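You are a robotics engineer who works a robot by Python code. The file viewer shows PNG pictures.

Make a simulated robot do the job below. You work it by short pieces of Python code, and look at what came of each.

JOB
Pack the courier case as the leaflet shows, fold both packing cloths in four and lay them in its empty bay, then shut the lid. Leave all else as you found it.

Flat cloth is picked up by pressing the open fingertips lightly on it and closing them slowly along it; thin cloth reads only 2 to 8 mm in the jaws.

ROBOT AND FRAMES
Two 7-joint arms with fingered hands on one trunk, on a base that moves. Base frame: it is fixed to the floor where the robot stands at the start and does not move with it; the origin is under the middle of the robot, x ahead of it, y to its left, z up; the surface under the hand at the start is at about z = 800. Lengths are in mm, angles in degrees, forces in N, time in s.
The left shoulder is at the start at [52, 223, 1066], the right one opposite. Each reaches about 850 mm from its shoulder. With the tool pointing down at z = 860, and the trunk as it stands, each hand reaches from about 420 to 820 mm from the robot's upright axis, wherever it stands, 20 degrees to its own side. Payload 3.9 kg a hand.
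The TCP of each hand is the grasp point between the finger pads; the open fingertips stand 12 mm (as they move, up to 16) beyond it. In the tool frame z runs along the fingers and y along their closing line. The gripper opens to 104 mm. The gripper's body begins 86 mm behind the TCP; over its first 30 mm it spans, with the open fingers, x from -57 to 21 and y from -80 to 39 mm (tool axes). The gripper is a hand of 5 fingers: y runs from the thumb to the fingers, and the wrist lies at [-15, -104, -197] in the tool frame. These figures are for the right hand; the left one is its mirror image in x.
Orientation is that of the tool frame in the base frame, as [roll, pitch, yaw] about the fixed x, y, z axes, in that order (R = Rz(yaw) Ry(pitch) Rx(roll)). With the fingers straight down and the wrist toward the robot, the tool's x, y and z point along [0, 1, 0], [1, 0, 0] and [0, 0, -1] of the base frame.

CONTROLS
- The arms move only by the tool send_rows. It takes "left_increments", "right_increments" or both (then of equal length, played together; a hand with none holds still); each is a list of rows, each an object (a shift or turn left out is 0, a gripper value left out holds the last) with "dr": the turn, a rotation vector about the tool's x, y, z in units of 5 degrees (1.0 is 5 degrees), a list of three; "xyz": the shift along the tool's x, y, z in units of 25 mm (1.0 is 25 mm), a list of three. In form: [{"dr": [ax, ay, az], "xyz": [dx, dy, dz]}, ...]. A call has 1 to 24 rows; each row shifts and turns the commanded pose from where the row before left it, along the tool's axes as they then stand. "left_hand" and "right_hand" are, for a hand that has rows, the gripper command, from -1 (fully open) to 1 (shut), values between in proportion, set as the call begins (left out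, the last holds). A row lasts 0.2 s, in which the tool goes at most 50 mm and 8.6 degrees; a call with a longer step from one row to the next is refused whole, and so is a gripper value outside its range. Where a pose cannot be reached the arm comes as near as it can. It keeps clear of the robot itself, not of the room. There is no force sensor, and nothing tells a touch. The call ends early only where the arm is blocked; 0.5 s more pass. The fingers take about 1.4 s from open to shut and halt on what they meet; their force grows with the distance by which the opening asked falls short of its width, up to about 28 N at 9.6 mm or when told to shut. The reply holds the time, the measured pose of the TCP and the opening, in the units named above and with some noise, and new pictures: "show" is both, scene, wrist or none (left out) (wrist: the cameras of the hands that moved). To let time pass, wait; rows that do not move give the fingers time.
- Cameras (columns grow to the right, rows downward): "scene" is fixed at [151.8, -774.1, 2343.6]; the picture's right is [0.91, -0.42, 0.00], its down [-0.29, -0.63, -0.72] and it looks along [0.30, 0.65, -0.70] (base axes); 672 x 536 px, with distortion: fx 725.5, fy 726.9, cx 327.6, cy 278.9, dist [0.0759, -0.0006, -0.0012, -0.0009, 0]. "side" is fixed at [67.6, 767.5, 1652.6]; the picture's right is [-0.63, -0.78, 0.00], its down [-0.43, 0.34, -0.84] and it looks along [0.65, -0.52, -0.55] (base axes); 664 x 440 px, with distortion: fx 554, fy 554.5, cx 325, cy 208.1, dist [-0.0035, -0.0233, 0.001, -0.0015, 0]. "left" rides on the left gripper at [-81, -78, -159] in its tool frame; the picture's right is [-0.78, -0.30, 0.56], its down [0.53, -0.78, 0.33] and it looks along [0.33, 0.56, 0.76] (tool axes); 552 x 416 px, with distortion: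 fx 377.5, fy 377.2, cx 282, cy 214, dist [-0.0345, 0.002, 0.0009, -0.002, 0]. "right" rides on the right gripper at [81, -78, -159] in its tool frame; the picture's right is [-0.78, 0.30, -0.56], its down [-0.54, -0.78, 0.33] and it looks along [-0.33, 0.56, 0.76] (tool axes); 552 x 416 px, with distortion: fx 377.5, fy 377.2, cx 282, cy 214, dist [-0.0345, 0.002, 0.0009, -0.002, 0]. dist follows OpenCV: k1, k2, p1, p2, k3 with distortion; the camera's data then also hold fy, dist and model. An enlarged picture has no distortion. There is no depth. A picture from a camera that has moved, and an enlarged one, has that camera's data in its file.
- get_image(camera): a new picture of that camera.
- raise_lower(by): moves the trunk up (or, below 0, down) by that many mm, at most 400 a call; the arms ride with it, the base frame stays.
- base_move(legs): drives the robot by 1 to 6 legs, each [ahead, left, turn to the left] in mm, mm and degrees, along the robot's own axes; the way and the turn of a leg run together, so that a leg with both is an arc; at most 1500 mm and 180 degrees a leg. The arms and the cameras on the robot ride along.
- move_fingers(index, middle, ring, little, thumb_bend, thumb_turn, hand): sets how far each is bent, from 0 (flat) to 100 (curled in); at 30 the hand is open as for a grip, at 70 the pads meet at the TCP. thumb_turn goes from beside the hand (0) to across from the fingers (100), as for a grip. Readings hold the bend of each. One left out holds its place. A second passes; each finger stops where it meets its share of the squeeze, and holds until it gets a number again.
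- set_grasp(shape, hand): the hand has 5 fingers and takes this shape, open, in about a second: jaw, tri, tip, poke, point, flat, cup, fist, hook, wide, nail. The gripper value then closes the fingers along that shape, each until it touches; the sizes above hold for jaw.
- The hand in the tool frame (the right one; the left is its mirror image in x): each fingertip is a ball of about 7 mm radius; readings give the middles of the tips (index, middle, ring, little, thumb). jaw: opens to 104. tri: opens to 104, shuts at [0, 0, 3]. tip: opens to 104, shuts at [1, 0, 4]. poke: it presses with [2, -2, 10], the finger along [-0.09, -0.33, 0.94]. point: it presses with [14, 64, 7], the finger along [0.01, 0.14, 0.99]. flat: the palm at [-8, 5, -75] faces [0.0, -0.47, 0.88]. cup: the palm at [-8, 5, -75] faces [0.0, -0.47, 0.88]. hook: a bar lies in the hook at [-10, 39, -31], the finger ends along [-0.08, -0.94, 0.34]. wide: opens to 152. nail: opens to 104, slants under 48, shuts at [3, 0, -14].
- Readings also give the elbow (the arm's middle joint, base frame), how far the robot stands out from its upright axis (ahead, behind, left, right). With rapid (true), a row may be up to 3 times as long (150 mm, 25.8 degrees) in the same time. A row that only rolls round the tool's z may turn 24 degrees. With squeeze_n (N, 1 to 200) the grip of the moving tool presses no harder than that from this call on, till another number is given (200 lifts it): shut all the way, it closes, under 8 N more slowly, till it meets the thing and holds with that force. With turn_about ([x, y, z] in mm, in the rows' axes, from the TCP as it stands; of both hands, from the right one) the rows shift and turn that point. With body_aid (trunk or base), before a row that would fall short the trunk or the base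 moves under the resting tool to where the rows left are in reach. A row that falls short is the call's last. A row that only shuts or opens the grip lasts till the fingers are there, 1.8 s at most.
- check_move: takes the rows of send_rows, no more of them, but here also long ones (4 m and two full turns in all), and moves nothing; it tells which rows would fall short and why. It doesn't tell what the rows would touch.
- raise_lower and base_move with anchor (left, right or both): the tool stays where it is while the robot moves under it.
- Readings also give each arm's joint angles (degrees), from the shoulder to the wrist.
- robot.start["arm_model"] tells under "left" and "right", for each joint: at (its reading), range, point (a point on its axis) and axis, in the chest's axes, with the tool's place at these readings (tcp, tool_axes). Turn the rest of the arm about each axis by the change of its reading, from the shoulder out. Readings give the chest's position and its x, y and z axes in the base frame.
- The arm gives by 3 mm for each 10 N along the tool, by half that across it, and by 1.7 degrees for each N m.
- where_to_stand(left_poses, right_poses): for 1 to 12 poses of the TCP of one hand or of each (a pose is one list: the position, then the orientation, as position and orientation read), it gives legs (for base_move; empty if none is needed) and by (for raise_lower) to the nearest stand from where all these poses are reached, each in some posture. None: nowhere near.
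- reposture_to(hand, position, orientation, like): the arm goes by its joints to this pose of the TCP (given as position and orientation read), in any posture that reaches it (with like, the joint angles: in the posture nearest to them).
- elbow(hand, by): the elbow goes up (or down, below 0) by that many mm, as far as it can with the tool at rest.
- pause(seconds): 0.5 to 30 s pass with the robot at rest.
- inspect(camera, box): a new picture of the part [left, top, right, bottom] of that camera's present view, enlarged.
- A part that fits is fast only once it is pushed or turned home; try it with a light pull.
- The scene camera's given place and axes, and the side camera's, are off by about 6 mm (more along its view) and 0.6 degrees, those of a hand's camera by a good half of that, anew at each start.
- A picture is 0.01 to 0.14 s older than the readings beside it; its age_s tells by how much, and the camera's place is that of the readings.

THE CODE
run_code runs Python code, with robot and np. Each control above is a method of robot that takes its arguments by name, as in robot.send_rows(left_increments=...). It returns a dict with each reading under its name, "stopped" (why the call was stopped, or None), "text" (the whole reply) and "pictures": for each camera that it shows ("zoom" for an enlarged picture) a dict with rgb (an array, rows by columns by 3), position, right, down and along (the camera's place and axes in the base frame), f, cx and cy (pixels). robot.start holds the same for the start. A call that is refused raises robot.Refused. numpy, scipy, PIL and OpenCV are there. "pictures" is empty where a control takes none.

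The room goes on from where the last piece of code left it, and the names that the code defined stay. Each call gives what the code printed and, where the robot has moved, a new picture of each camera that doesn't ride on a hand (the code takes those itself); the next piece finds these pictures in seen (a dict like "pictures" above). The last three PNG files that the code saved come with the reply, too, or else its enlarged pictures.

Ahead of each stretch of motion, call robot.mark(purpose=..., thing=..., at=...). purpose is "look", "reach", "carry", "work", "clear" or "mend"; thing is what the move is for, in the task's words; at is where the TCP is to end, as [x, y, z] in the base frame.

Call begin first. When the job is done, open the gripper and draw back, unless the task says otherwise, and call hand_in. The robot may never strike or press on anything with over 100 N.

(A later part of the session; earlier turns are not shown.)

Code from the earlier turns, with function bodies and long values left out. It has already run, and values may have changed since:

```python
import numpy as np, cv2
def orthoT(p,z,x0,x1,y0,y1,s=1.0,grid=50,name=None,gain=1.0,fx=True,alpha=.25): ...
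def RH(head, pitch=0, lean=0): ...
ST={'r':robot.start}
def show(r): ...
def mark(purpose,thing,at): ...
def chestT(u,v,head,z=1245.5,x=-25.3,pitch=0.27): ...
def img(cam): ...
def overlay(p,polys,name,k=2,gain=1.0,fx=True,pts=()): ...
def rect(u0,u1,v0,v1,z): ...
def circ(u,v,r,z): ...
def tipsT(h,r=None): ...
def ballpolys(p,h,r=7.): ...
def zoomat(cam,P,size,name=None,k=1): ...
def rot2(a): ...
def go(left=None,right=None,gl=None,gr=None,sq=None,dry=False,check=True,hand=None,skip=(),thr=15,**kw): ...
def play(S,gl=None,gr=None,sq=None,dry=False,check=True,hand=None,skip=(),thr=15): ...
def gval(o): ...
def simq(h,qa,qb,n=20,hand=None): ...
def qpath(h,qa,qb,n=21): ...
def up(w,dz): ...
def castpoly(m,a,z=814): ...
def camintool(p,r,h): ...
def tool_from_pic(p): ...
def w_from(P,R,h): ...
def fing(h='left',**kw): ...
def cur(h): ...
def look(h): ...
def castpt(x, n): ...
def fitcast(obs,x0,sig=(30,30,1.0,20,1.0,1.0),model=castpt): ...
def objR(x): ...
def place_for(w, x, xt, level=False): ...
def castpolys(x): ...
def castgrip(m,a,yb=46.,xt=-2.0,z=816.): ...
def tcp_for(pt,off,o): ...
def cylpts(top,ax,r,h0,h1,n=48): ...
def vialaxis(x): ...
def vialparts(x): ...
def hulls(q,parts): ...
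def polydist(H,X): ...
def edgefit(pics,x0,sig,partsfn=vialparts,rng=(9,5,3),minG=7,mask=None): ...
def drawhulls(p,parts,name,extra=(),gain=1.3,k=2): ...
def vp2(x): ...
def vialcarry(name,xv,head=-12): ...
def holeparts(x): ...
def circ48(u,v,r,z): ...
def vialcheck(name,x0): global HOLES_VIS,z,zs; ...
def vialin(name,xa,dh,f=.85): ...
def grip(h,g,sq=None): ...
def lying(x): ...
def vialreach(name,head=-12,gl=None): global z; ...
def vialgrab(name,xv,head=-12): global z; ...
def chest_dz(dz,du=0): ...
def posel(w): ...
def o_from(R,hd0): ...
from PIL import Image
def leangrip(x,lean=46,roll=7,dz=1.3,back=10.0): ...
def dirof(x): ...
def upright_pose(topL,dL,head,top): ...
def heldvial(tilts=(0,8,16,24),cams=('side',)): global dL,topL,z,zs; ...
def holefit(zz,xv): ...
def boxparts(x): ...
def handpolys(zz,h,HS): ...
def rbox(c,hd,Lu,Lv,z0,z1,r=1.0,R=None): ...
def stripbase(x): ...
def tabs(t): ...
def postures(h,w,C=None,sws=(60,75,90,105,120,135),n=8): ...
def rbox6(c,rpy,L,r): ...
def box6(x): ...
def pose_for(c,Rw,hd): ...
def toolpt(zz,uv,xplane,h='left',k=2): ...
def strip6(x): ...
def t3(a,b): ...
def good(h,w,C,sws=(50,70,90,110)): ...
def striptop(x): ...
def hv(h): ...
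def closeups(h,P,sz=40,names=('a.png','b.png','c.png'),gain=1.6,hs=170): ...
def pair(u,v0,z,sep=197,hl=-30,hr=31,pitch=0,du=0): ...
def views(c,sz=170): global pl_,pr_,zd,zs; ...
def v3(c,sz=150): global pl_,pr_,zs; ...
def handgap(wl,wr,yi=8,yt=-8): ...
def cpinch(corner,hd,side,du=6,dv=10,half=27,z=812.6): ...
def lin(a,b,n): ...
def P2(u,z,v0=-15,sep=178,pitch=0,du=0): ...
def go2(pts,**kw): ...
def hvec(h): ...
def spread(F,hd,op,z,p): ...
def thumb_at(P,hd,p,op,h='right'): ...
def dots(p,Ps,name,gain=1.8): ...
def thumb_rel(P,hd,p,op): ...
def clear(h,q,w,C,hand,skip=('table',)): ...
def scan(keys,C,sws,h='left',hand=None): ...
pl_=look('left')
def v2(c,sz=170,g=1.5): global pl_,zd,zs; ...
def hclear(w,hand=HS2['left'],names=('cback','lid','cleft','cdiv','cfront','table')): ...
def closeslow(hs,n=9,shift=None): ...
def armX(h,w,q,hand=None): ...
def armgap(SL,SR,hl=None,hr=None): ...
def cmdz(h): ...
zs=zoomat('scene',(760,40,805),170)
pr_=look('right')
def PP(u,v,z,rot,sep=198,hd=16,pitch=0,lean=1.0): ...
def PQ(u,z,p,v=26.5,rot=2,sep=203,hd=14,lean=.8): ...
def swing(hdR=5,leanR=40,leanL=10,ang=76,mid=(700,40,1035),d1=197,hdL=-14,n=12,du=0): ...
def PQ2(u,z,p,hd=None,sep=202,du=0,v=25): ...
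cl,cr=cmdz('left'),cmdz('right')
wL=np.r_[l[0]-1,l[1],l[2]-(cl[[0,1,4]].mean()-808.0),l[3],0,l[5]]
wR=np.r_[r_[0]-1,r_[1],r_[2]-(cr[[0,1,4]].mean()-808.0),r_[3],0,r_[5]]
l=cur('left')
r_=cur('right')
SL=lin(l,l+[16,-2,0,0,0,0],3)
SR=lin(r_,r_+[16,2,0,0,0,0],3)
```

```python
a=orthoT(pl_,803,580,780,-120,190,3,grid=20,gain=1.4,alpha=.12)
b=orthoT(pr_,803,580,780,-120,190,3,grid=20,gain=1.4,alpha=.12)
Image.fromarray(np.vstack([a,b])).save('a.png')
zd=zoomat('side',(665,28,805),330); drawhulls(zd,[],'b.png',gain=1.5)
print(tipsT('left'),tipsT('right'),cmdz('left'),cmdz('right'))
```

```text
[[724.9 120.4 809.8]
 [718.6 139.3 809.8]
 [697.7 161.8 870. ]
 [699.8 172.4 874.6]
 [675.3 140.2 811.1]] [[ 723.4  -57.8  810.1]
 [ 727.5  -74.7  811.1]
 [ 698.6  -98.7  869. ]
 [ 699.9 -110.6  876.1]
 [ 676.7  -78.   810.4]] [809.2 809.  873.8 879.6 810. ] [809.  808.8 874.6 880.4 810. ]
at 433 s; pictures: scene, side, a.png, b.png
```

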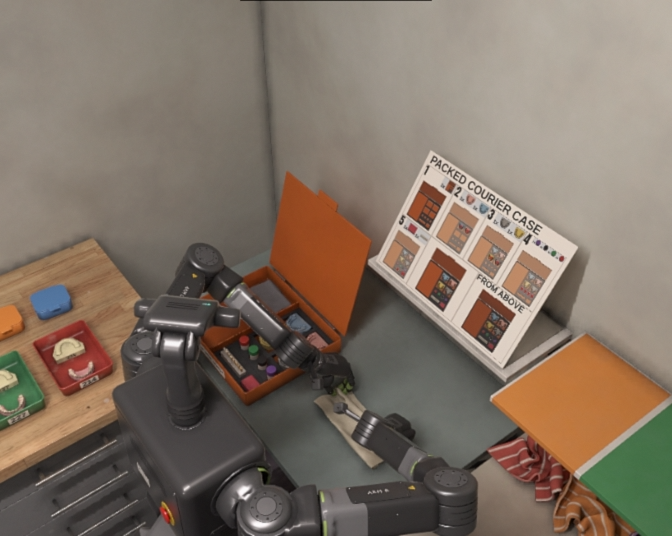

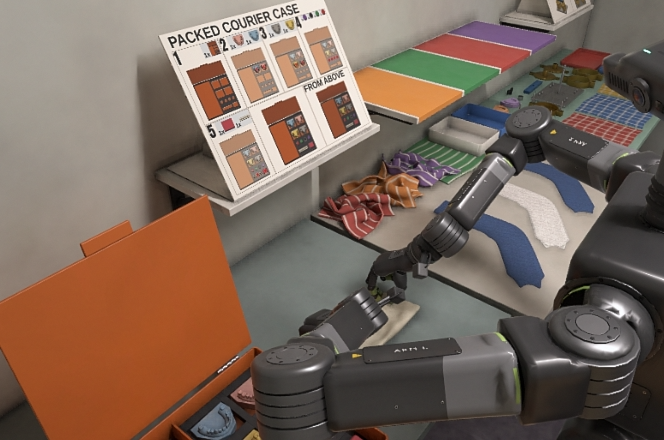

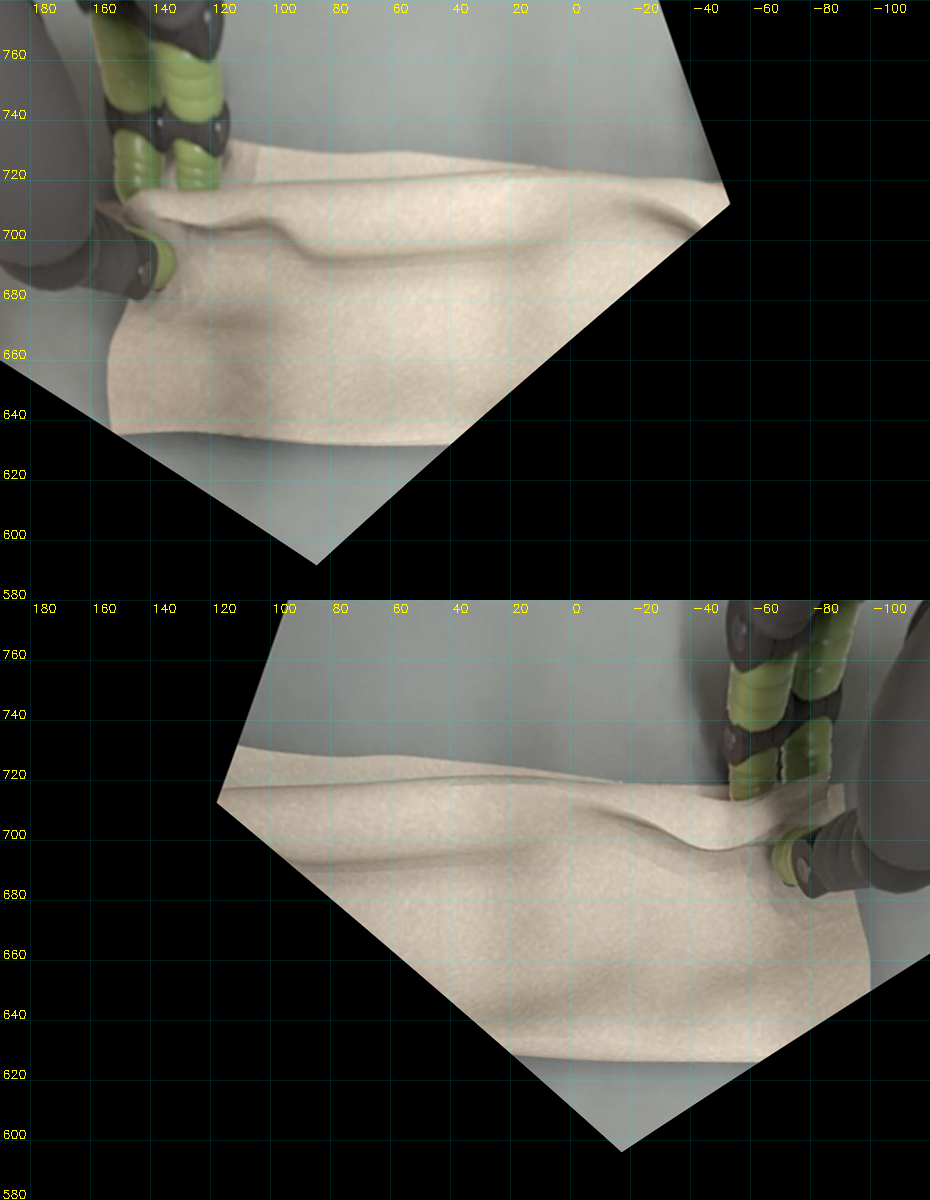

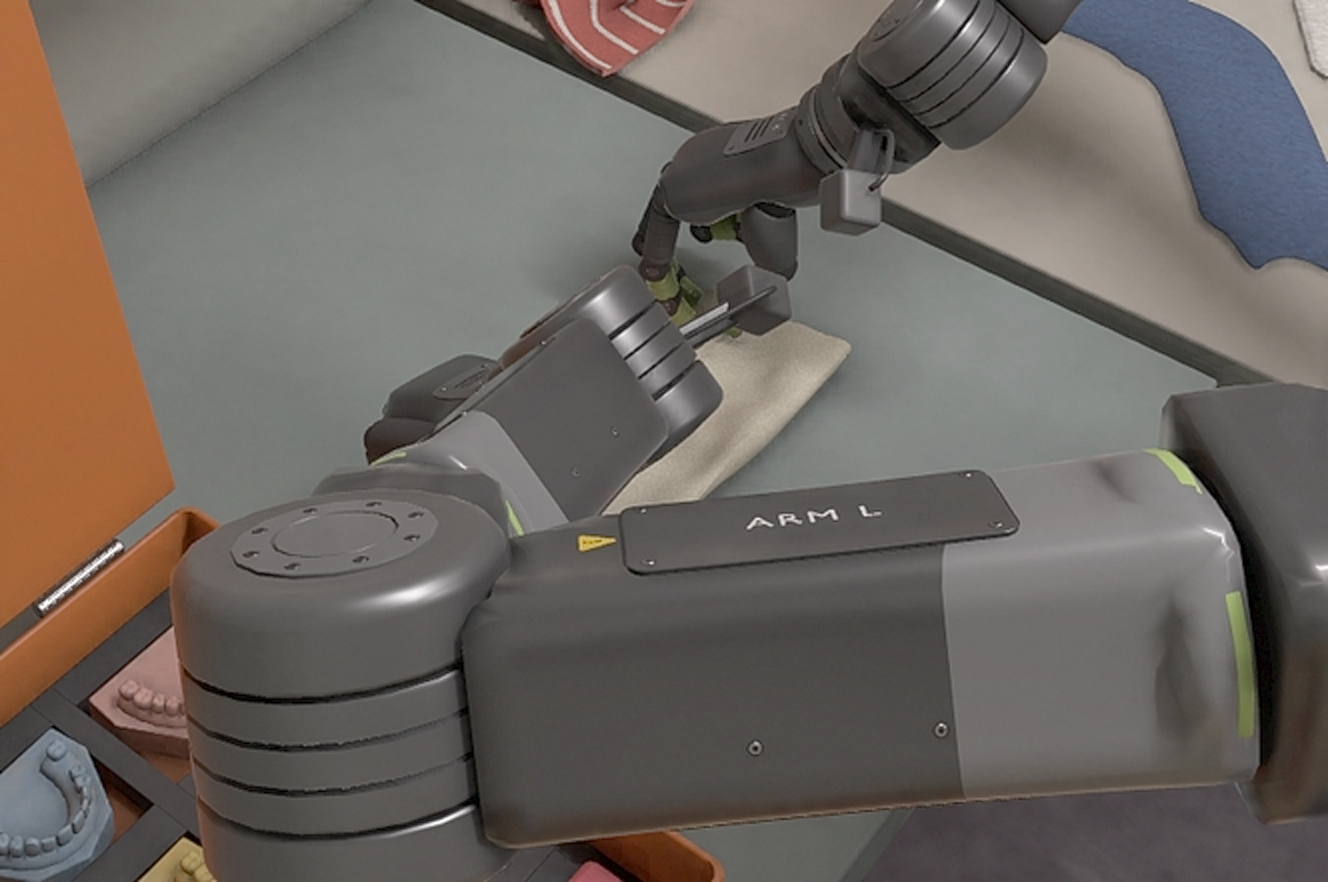

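```python
r=ST['r']
for h in ('left','right'): print(h,np.array(r[h+'_fingertips']).tolist())
```

```text
left [[-7.7, 29.2, 3.0], [9.1, 18.6, 2.9], [25.2, -7.2, -57.5], [35.9, -7.8, -62.2], [-0.4, -23.7, 1.7]]
right [[8.1, 26.7, 3.5], [-9.3, 26.8, 2.4], [-25.3, -7.1, -55.6], [-37.1, -8.6, -62.8], [-0.6, -23.4, 3.2]]
at 433 s; pictures: none, as the robot has not moved
```

```python
TH=np.array([0,-23.5,3.])
def bythumb(u,v,z,hd,p,ln=0,th=TH):
    return np.r_[np.array([u,v,z])-RH(hd,p,ln)@th,hd,p,ln]
L1=[bythumb(677,139.5,815,-14,5,-.7),bythumb(692,138,814.5,-13,9,-.5),bythumb(712,136,814.5,-13,10,-.5)]
R1=[bythumb(678,-78,826,14,4,.5),bythumb(698,-76,829,13,9,.5),bythumb(708,-74,817,13,10,.5)]
for a,b in zip(L1,R1): print(a,b,handgap(a,b,27,-24))
print(handgap(cur('left'),cur('right'),27,-24))
go(left=L1,right=R1,dry=True,skip=('beige_cloth','table'),vmax=10,v0=6,v1=4,blend=8)
```

```text
[699.5 134.  820.  -14.    5.   -0.7] [700.6 -72.4 830.6  14.    4.    0.5] (37.7, 'cam', 'cam')
[714.2 132.9 821.1 -13.    9.   -0.5] [720.2 -70.9 835.6  13.    9.    0.5] (36.6, 'cam', 'cam')
[734.1 131.  821.5 -13.   10.   -0.5] [730.1 -69.  824.   13.   10.    0.5] (32.6, 'cam', 'cam')
(29.8, 'cam', 'cam')
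left n=7 margin(27, 'j4', 2) fails[] q_end [  84   45 -114  113   18  -51   90] {}
right n=7 margin(29, 'j3', 2) fails[] q_end [  88   30 -118  110   21  -59   99] {}
every row is in reach
left fingertips at the last pose, as now bent (base frame): [[710.0, 271.0, 820.0], [704.0, 289.0, 819.0], [676.0, 306.0, 880.0], [674.0, 318.0, 886.0], [683.0, 280.0, 817.0]]
right fingertips at the last pose, as now bent (base frame): [[740.0, 98.0, 823.0], [748.0, 82.0, 823.0], [725.0, 53.0, 884.0], [728.0, 42.0, 890.0], [722.0, 80.0, 820.0]]
at 433 s; pictures: scene, side
```

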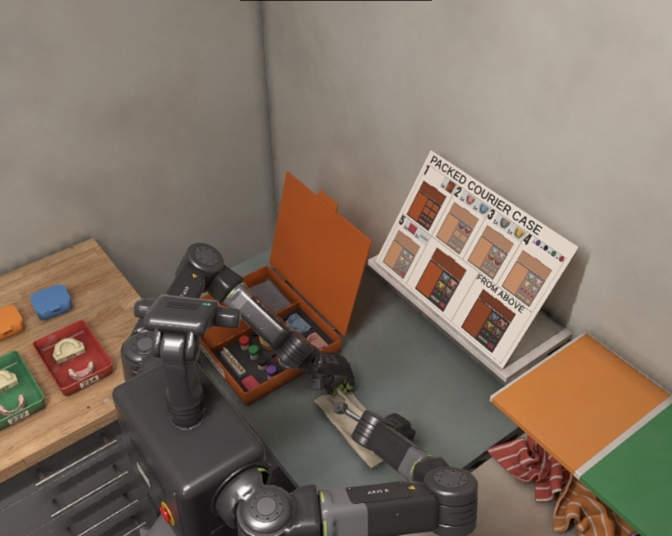

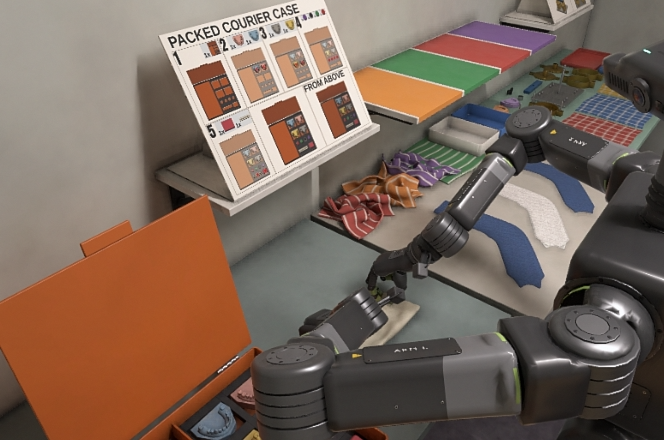

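```python
mark('work','beige packing cloth: smooth the first fold',L1[-1])
go(left=L1,right=R1,vmax=10,v0=6,v1=4,blend=8)
print(tipsT('left')[[0,1,4]],tipsT('right')[[0,1,4]])
v3((680,28,805),260)
a=orthoT(pl_,803,600,800,-120,190,3,grid=20,gain=1.4,alpha=.12)
b=orthoT(pr_,803,600,800,-120,190,3,grid=20,gain=1.4,alpha=.12)
Image.fromarray(np.vstack([a,b])).save('c.png')
```

```text
t=434.7 rows=7 stopped=None
 left: [735.6 130.5 820.8 -13.    9.7  -0.6] err [ 1.6 -0.5 -0.7  0.  -0.3 -0.1] open 27.9 q [  82   45 -111  112   19  -52   87] sw 102 elbow [ 502.3  436.2 1122.6]
 right: [731.  -67.8 822.6  13.1   9.6   0.7] err [ 0.9  1.2 -1.4  0.1 -0.4  0.2] open 28.1 q [  86   31 -116  110   21  -59   98] sw 106 elbow [ 553.  -383.3 1134. ]
[[754.3 117.2 820.8]
 [758.8 134.7 820.6]
 [714.7 135.1 814.6]] [[750.1 -54.1 822.1]
 [753.7 -71.3 821.4]
 [710.6 -72.3 815.3]]
at 435 s; pictures: scene, side, a.png, b.png, c.png
```

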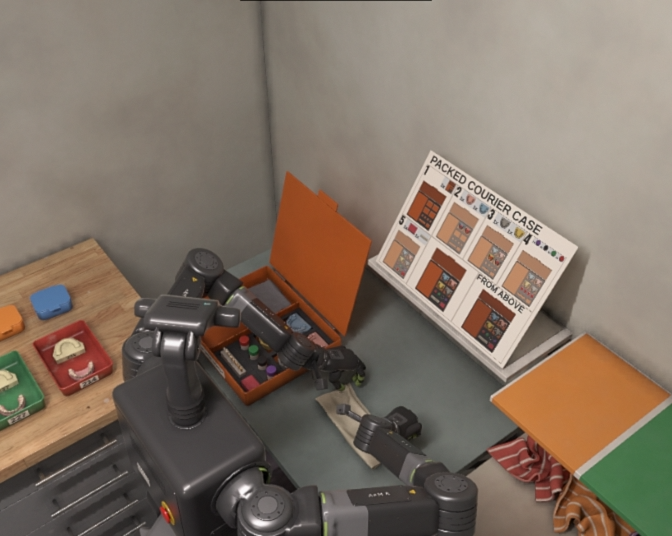

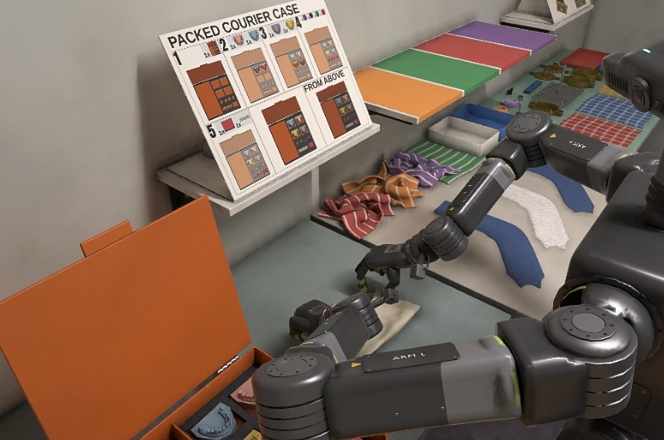

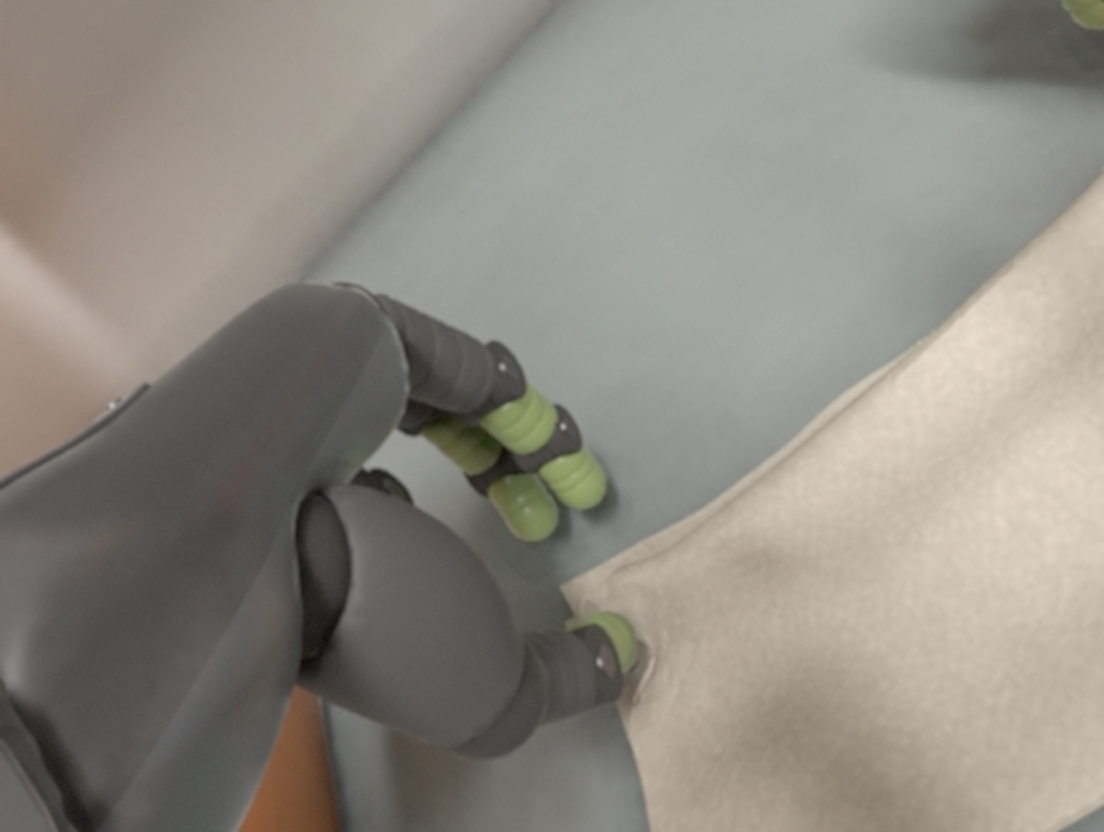

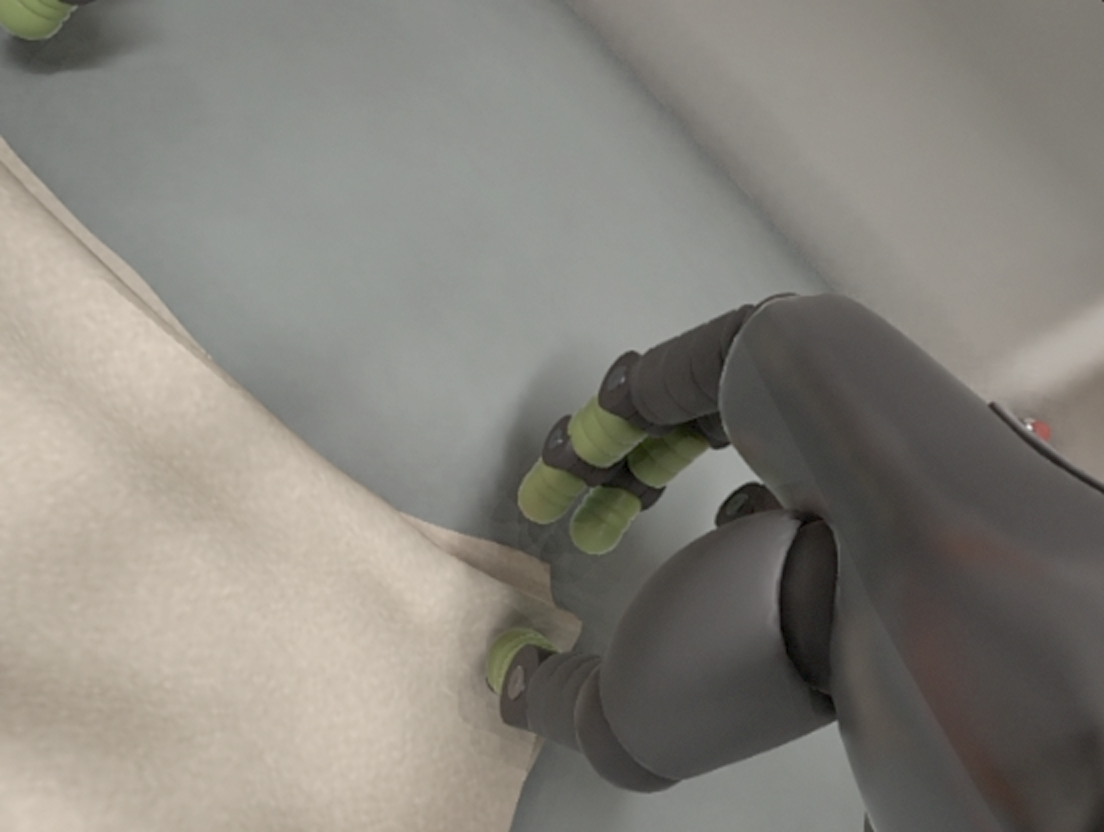

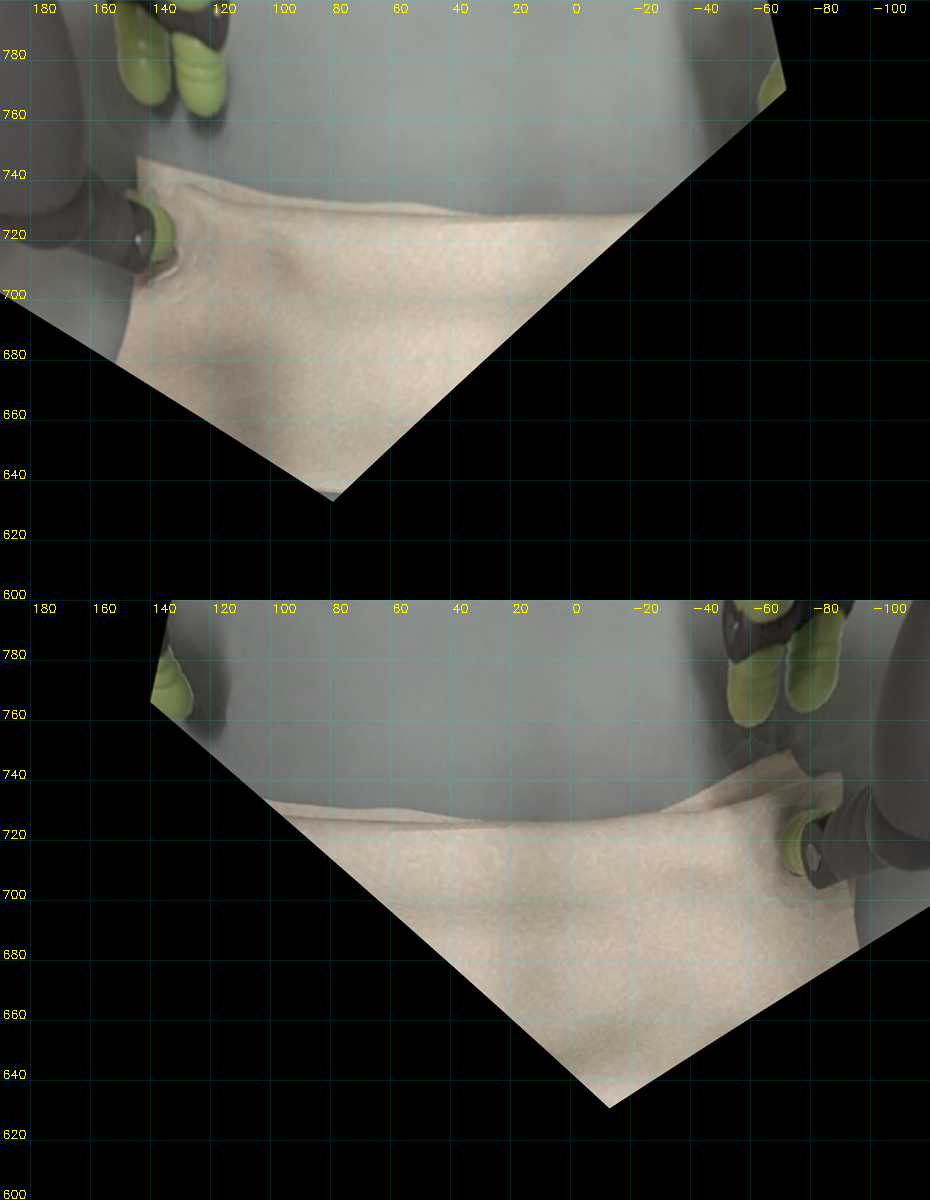

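```python
cl,cr=cmdz('left'),cmdz('right'); print(cl,cr)
wl,wr=cur('left'),cur('right')
dl,dr=808.0-cl[4],808.0-cr[4]
L=[wl+[4,0,dl,0,0,0],wl+[36,3,dl,0,0,0]]; R=[wr+[5,0,dr,0,0,0],wr+[42,-3,dr,0,0,0]]
mark('work','beige packing cloth: draw the first fold flat',L[-1])
go(left=L,right=R,vmax=8,v0=5,v1=4,blend=2)
print(tipsT('left')[[0,1,4]],tipsT('right')[[0,1,4]])
v3((700,28,805),280)
a=orthoT(pl_,803,620,820,-120,190,3,grid=20,gain=1.4,alpha=.12)
b=orthoT(pr_,803,620,820,-120,190,3,grid=20,gain=1.4,alpha=.12)
c=orthoT(zs,803,600,820,-120,190,3,grid=20,gain=1.4,alpha=.12)
Image.fromarray(np.vstack([a,b])).save('a.png'); Image.fromarray(c).save('c.png')
```

```text
[820.  819.8 874.  879.8 813.6] [823.  822.8 875.8 882.4 816.6]
t=436.3 rows=6 stopped=None
 left: [770.1 133.  817.6 -13.    9.7  -0.6] err [-1.4 -0.8  2.7  0.1  0.   0.1] open 26.4 q [  83   42 -112  104   23  -47   85] sw 104 elbow [ 516.4  422.5 1123.6]
 right: [773.5 -72.6 818.1  13.3   9.6   0.7] err [ 1.4 -0.6  4.2  0.  -0.   0. ] open 28.1 q [  87   29 -116  101   24  -52   94] sw 107 elbow [ 559.9 -374.8 1138.9]
[[788.8 119.6 817.6]
 [793.2 137.2 817.4]
 [749.2 137.5 811.4]] [[792.6 -58.9 817.6]
 [796.3 -76.  816.9]
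 [753.2 -77.6 811.9]]
at 436 s; pictures: scene, side, b.png, a.png, c.png
```

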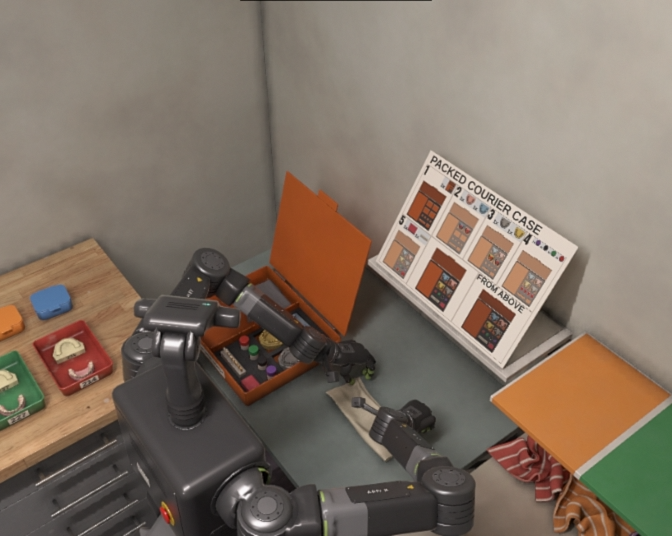

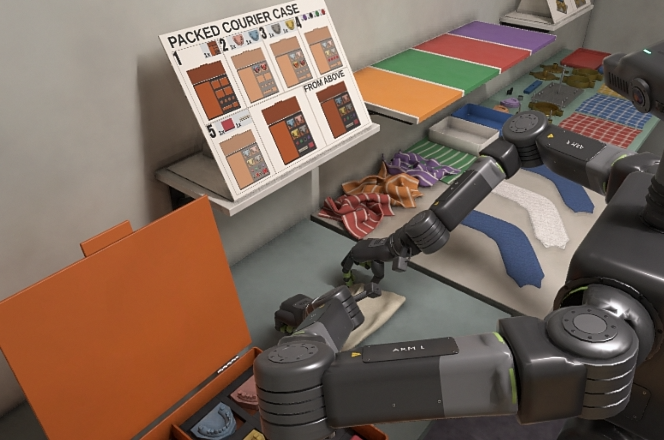

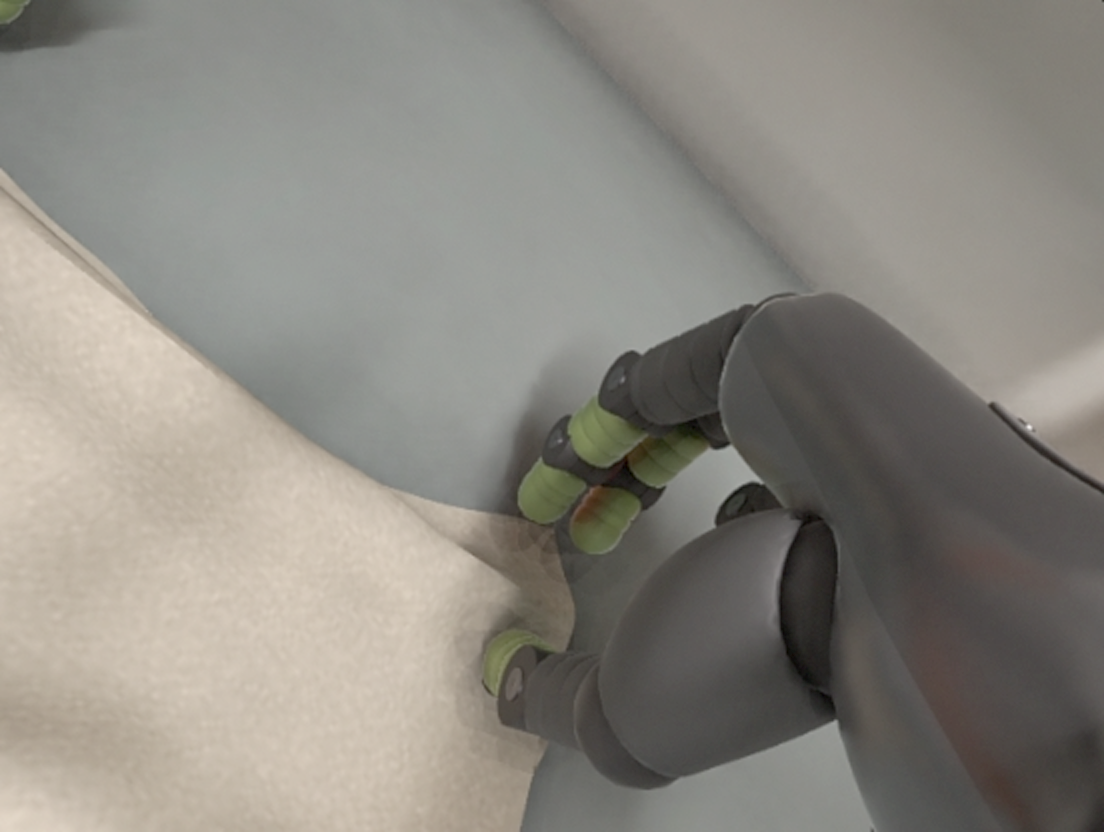

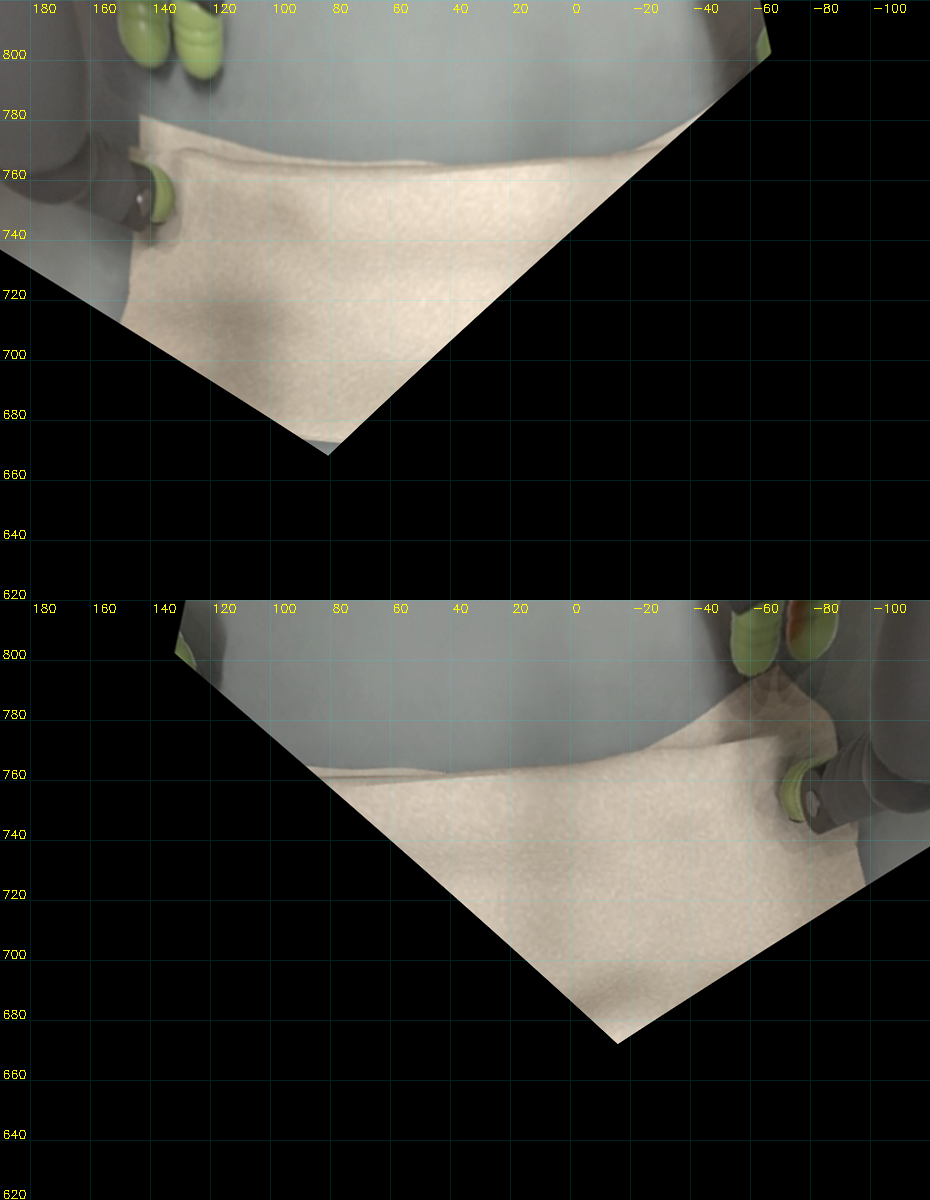

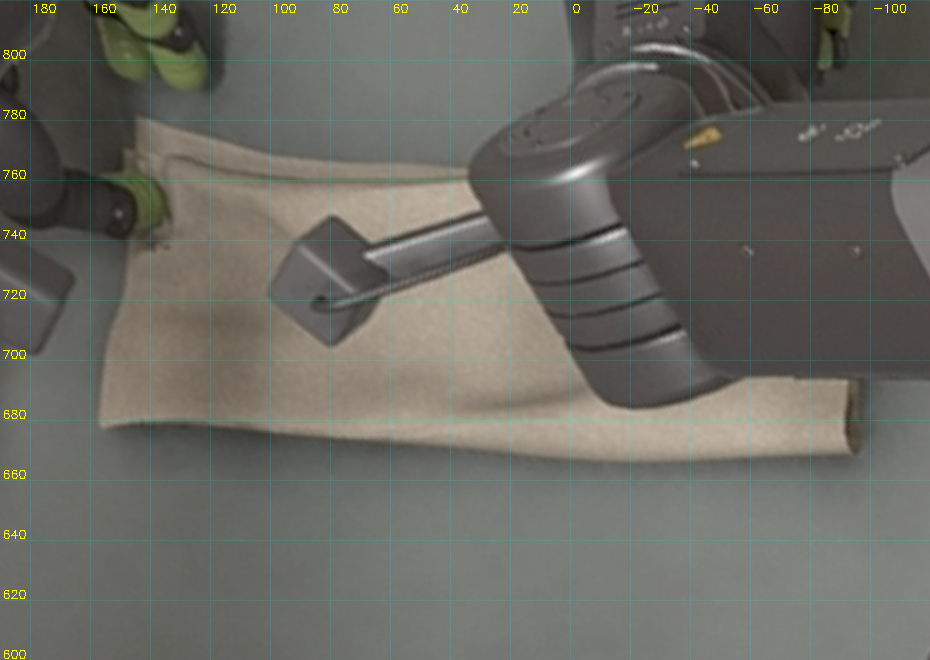

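```python
z1=zoomat('scene',(690,-85,808),75); drawhulls(z1,[],'a.png',gain=1.7)
z2=zoomat('scene',(710,120,808),90); drawhulls(z2,[],'b.png',gain=1.7)
z3=zoomat('side',(700,10,808),200); drawhulls(z3,[],'c.png',gain=1.7)
```

```text
at 436 s; pictures: a.png, b.png, c.png
```

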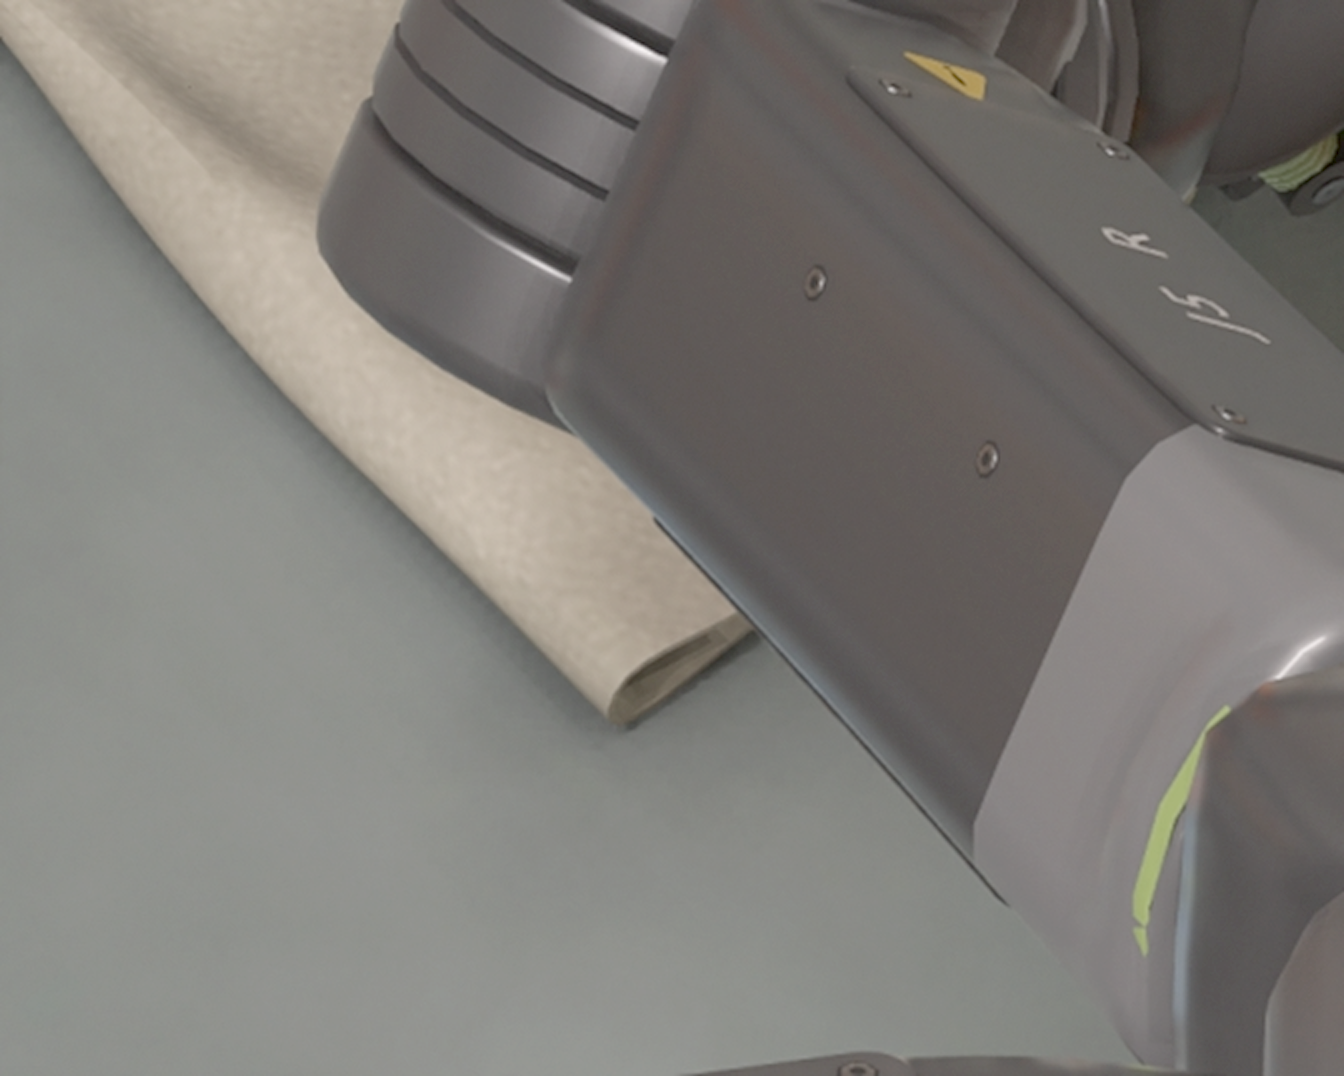

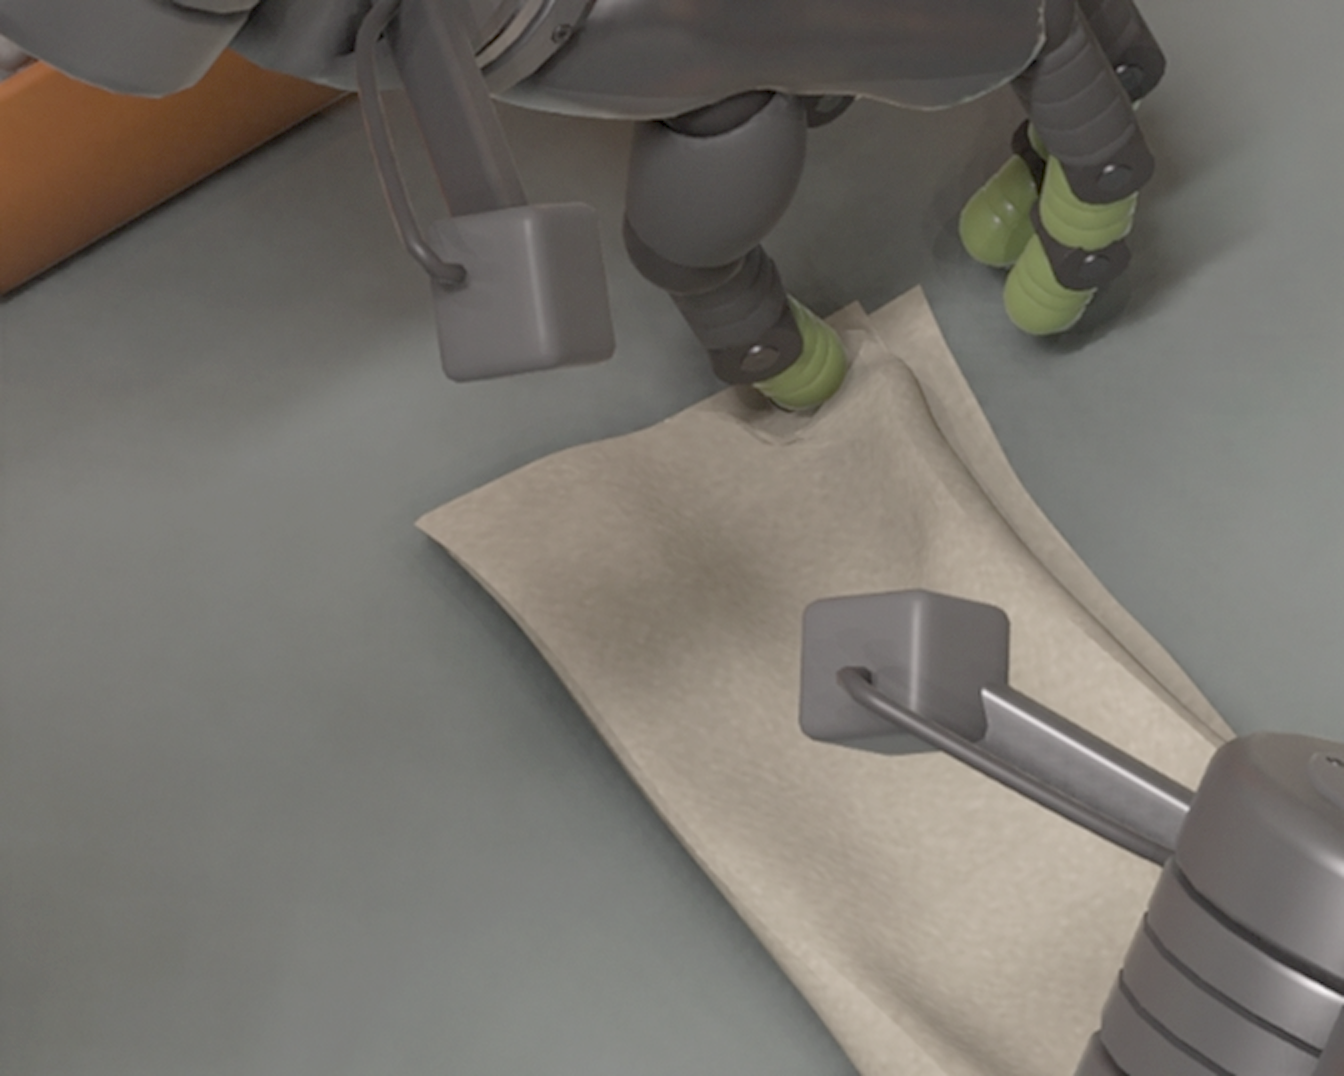

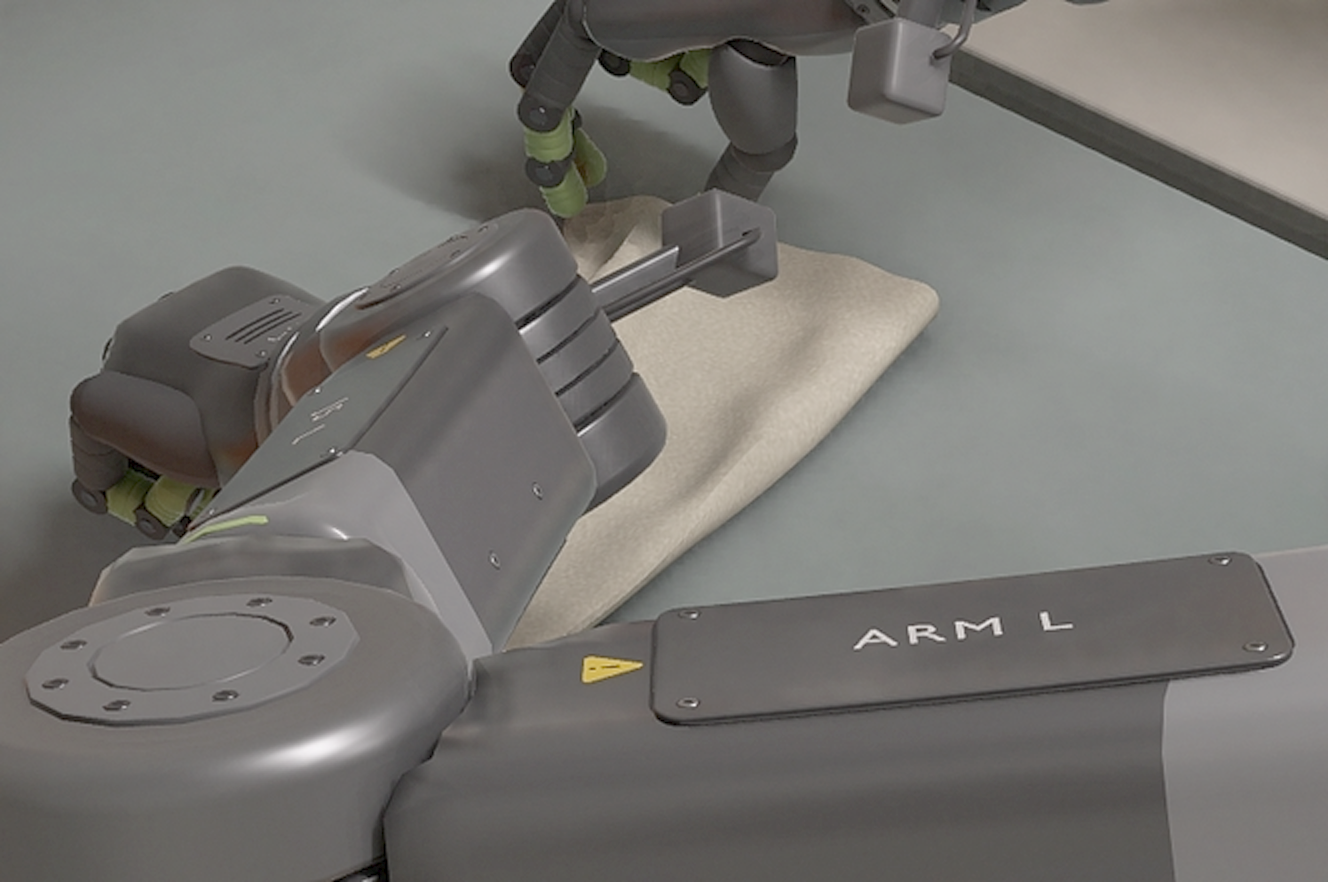

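```python
wl,wr=cur('left'),cur('right')
PL=np.array([727,128,823,-20,0,-1.]); PR=np.array([733,-70,823,20,0,1.])
print(handgap(PL,PR,32,-32),handgap(PL+[0,-9,0,0,0,0],PR+[0,9,0,0,0,0]))
L0=[wl+[0,0,14,0,0,0],wl+[-12,-1,22,-2,-3,0]]; R0=[wr+[0,0,14,0,0,0],wr+[-12,1,22,2,-3,0]]
mark('mend','beige packing cloth: shake the tuck out of the first fold',PL)
go(left=L0,right=R0,vmax=14,v0=8,v1=10,blend=8)
go(left=[PL+[6,0,14,0,2,0],PL+[0,0,3,0,0,0]],right=[PR+[6,0,14,0,2,0],PR+[0,0,3,0,0,0]],gl=gval(56),gr=gval(56),vmax=16,v0=10,v1=5,blend=10)
print(tipsT('left')[[0,1,4]],tipsT('right')[[0,1,4]])
v3((700,28,805),280)
a=orthoT(pl_,803,620,820,-120,190,3,grid=20,gain=1.4,alpha=.12)
b=orthoT(pr_,803,620,820,-120,190,3,grid=20,gain=1.4,alpha=.12)
Image.fromarray(np.vstack([a,b])).save('c.png')
```

```text
(47.0, 'cam', 'cam') (29.1, 'cam', 'cam')
t=437.4 rows=3 stopped=None
 left: [759.7 132.2 837.2 -14.9   6.7  -0.3] err [ 0.7  0.7 -1.8  0.2  0.   0.3] open 26.3 q [  89   43 -114  108   30  -47   81] sw 105 elbow [ 514.5  425.5 1148. ]
 right: [761.4 -72.4 837.6  15.1   6.8   0.9] err [ 1.1 -1.3 -1.4 -0.3  0.2  0.2] open 27.7 q [  91   31 -116  104   31  -51   90] sw 108 elbow [ 557.6 -380.1 1154.3]
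t=438.7 rows=4 stopped=None
 left: [726.9 127.5 825.3 -20.2  -0.1  -1.2] err [-0.1 -0.5 -0.7 -0.2 -0.1 -0.2] open 54.0 q [  91   43 -117  109   40  -44   73] sw 108 elbow [ 517.2  425.1 1157. ]
 right: [732.1 -68.1 826.4  19.9   0.2   0.9] err [-0.9  1.9  0.4 -0.1  0.2 -0.1] open 53.9 q [  94   30 -120  105   40  -47   83] sw 111 elbow [ 559.9 -373.9 1169.9]
[[755.8 106.4 821.4]
 [762.6 123.  821.8]
 [693.9 140.  822.4]] [[761.6 -47.1 822.9]
 [768.1 -64.3 822. ]
 [699.  -80.3 824.2]]
at 439 s; pictures: scene, side, a.png, b.png, c.png
```

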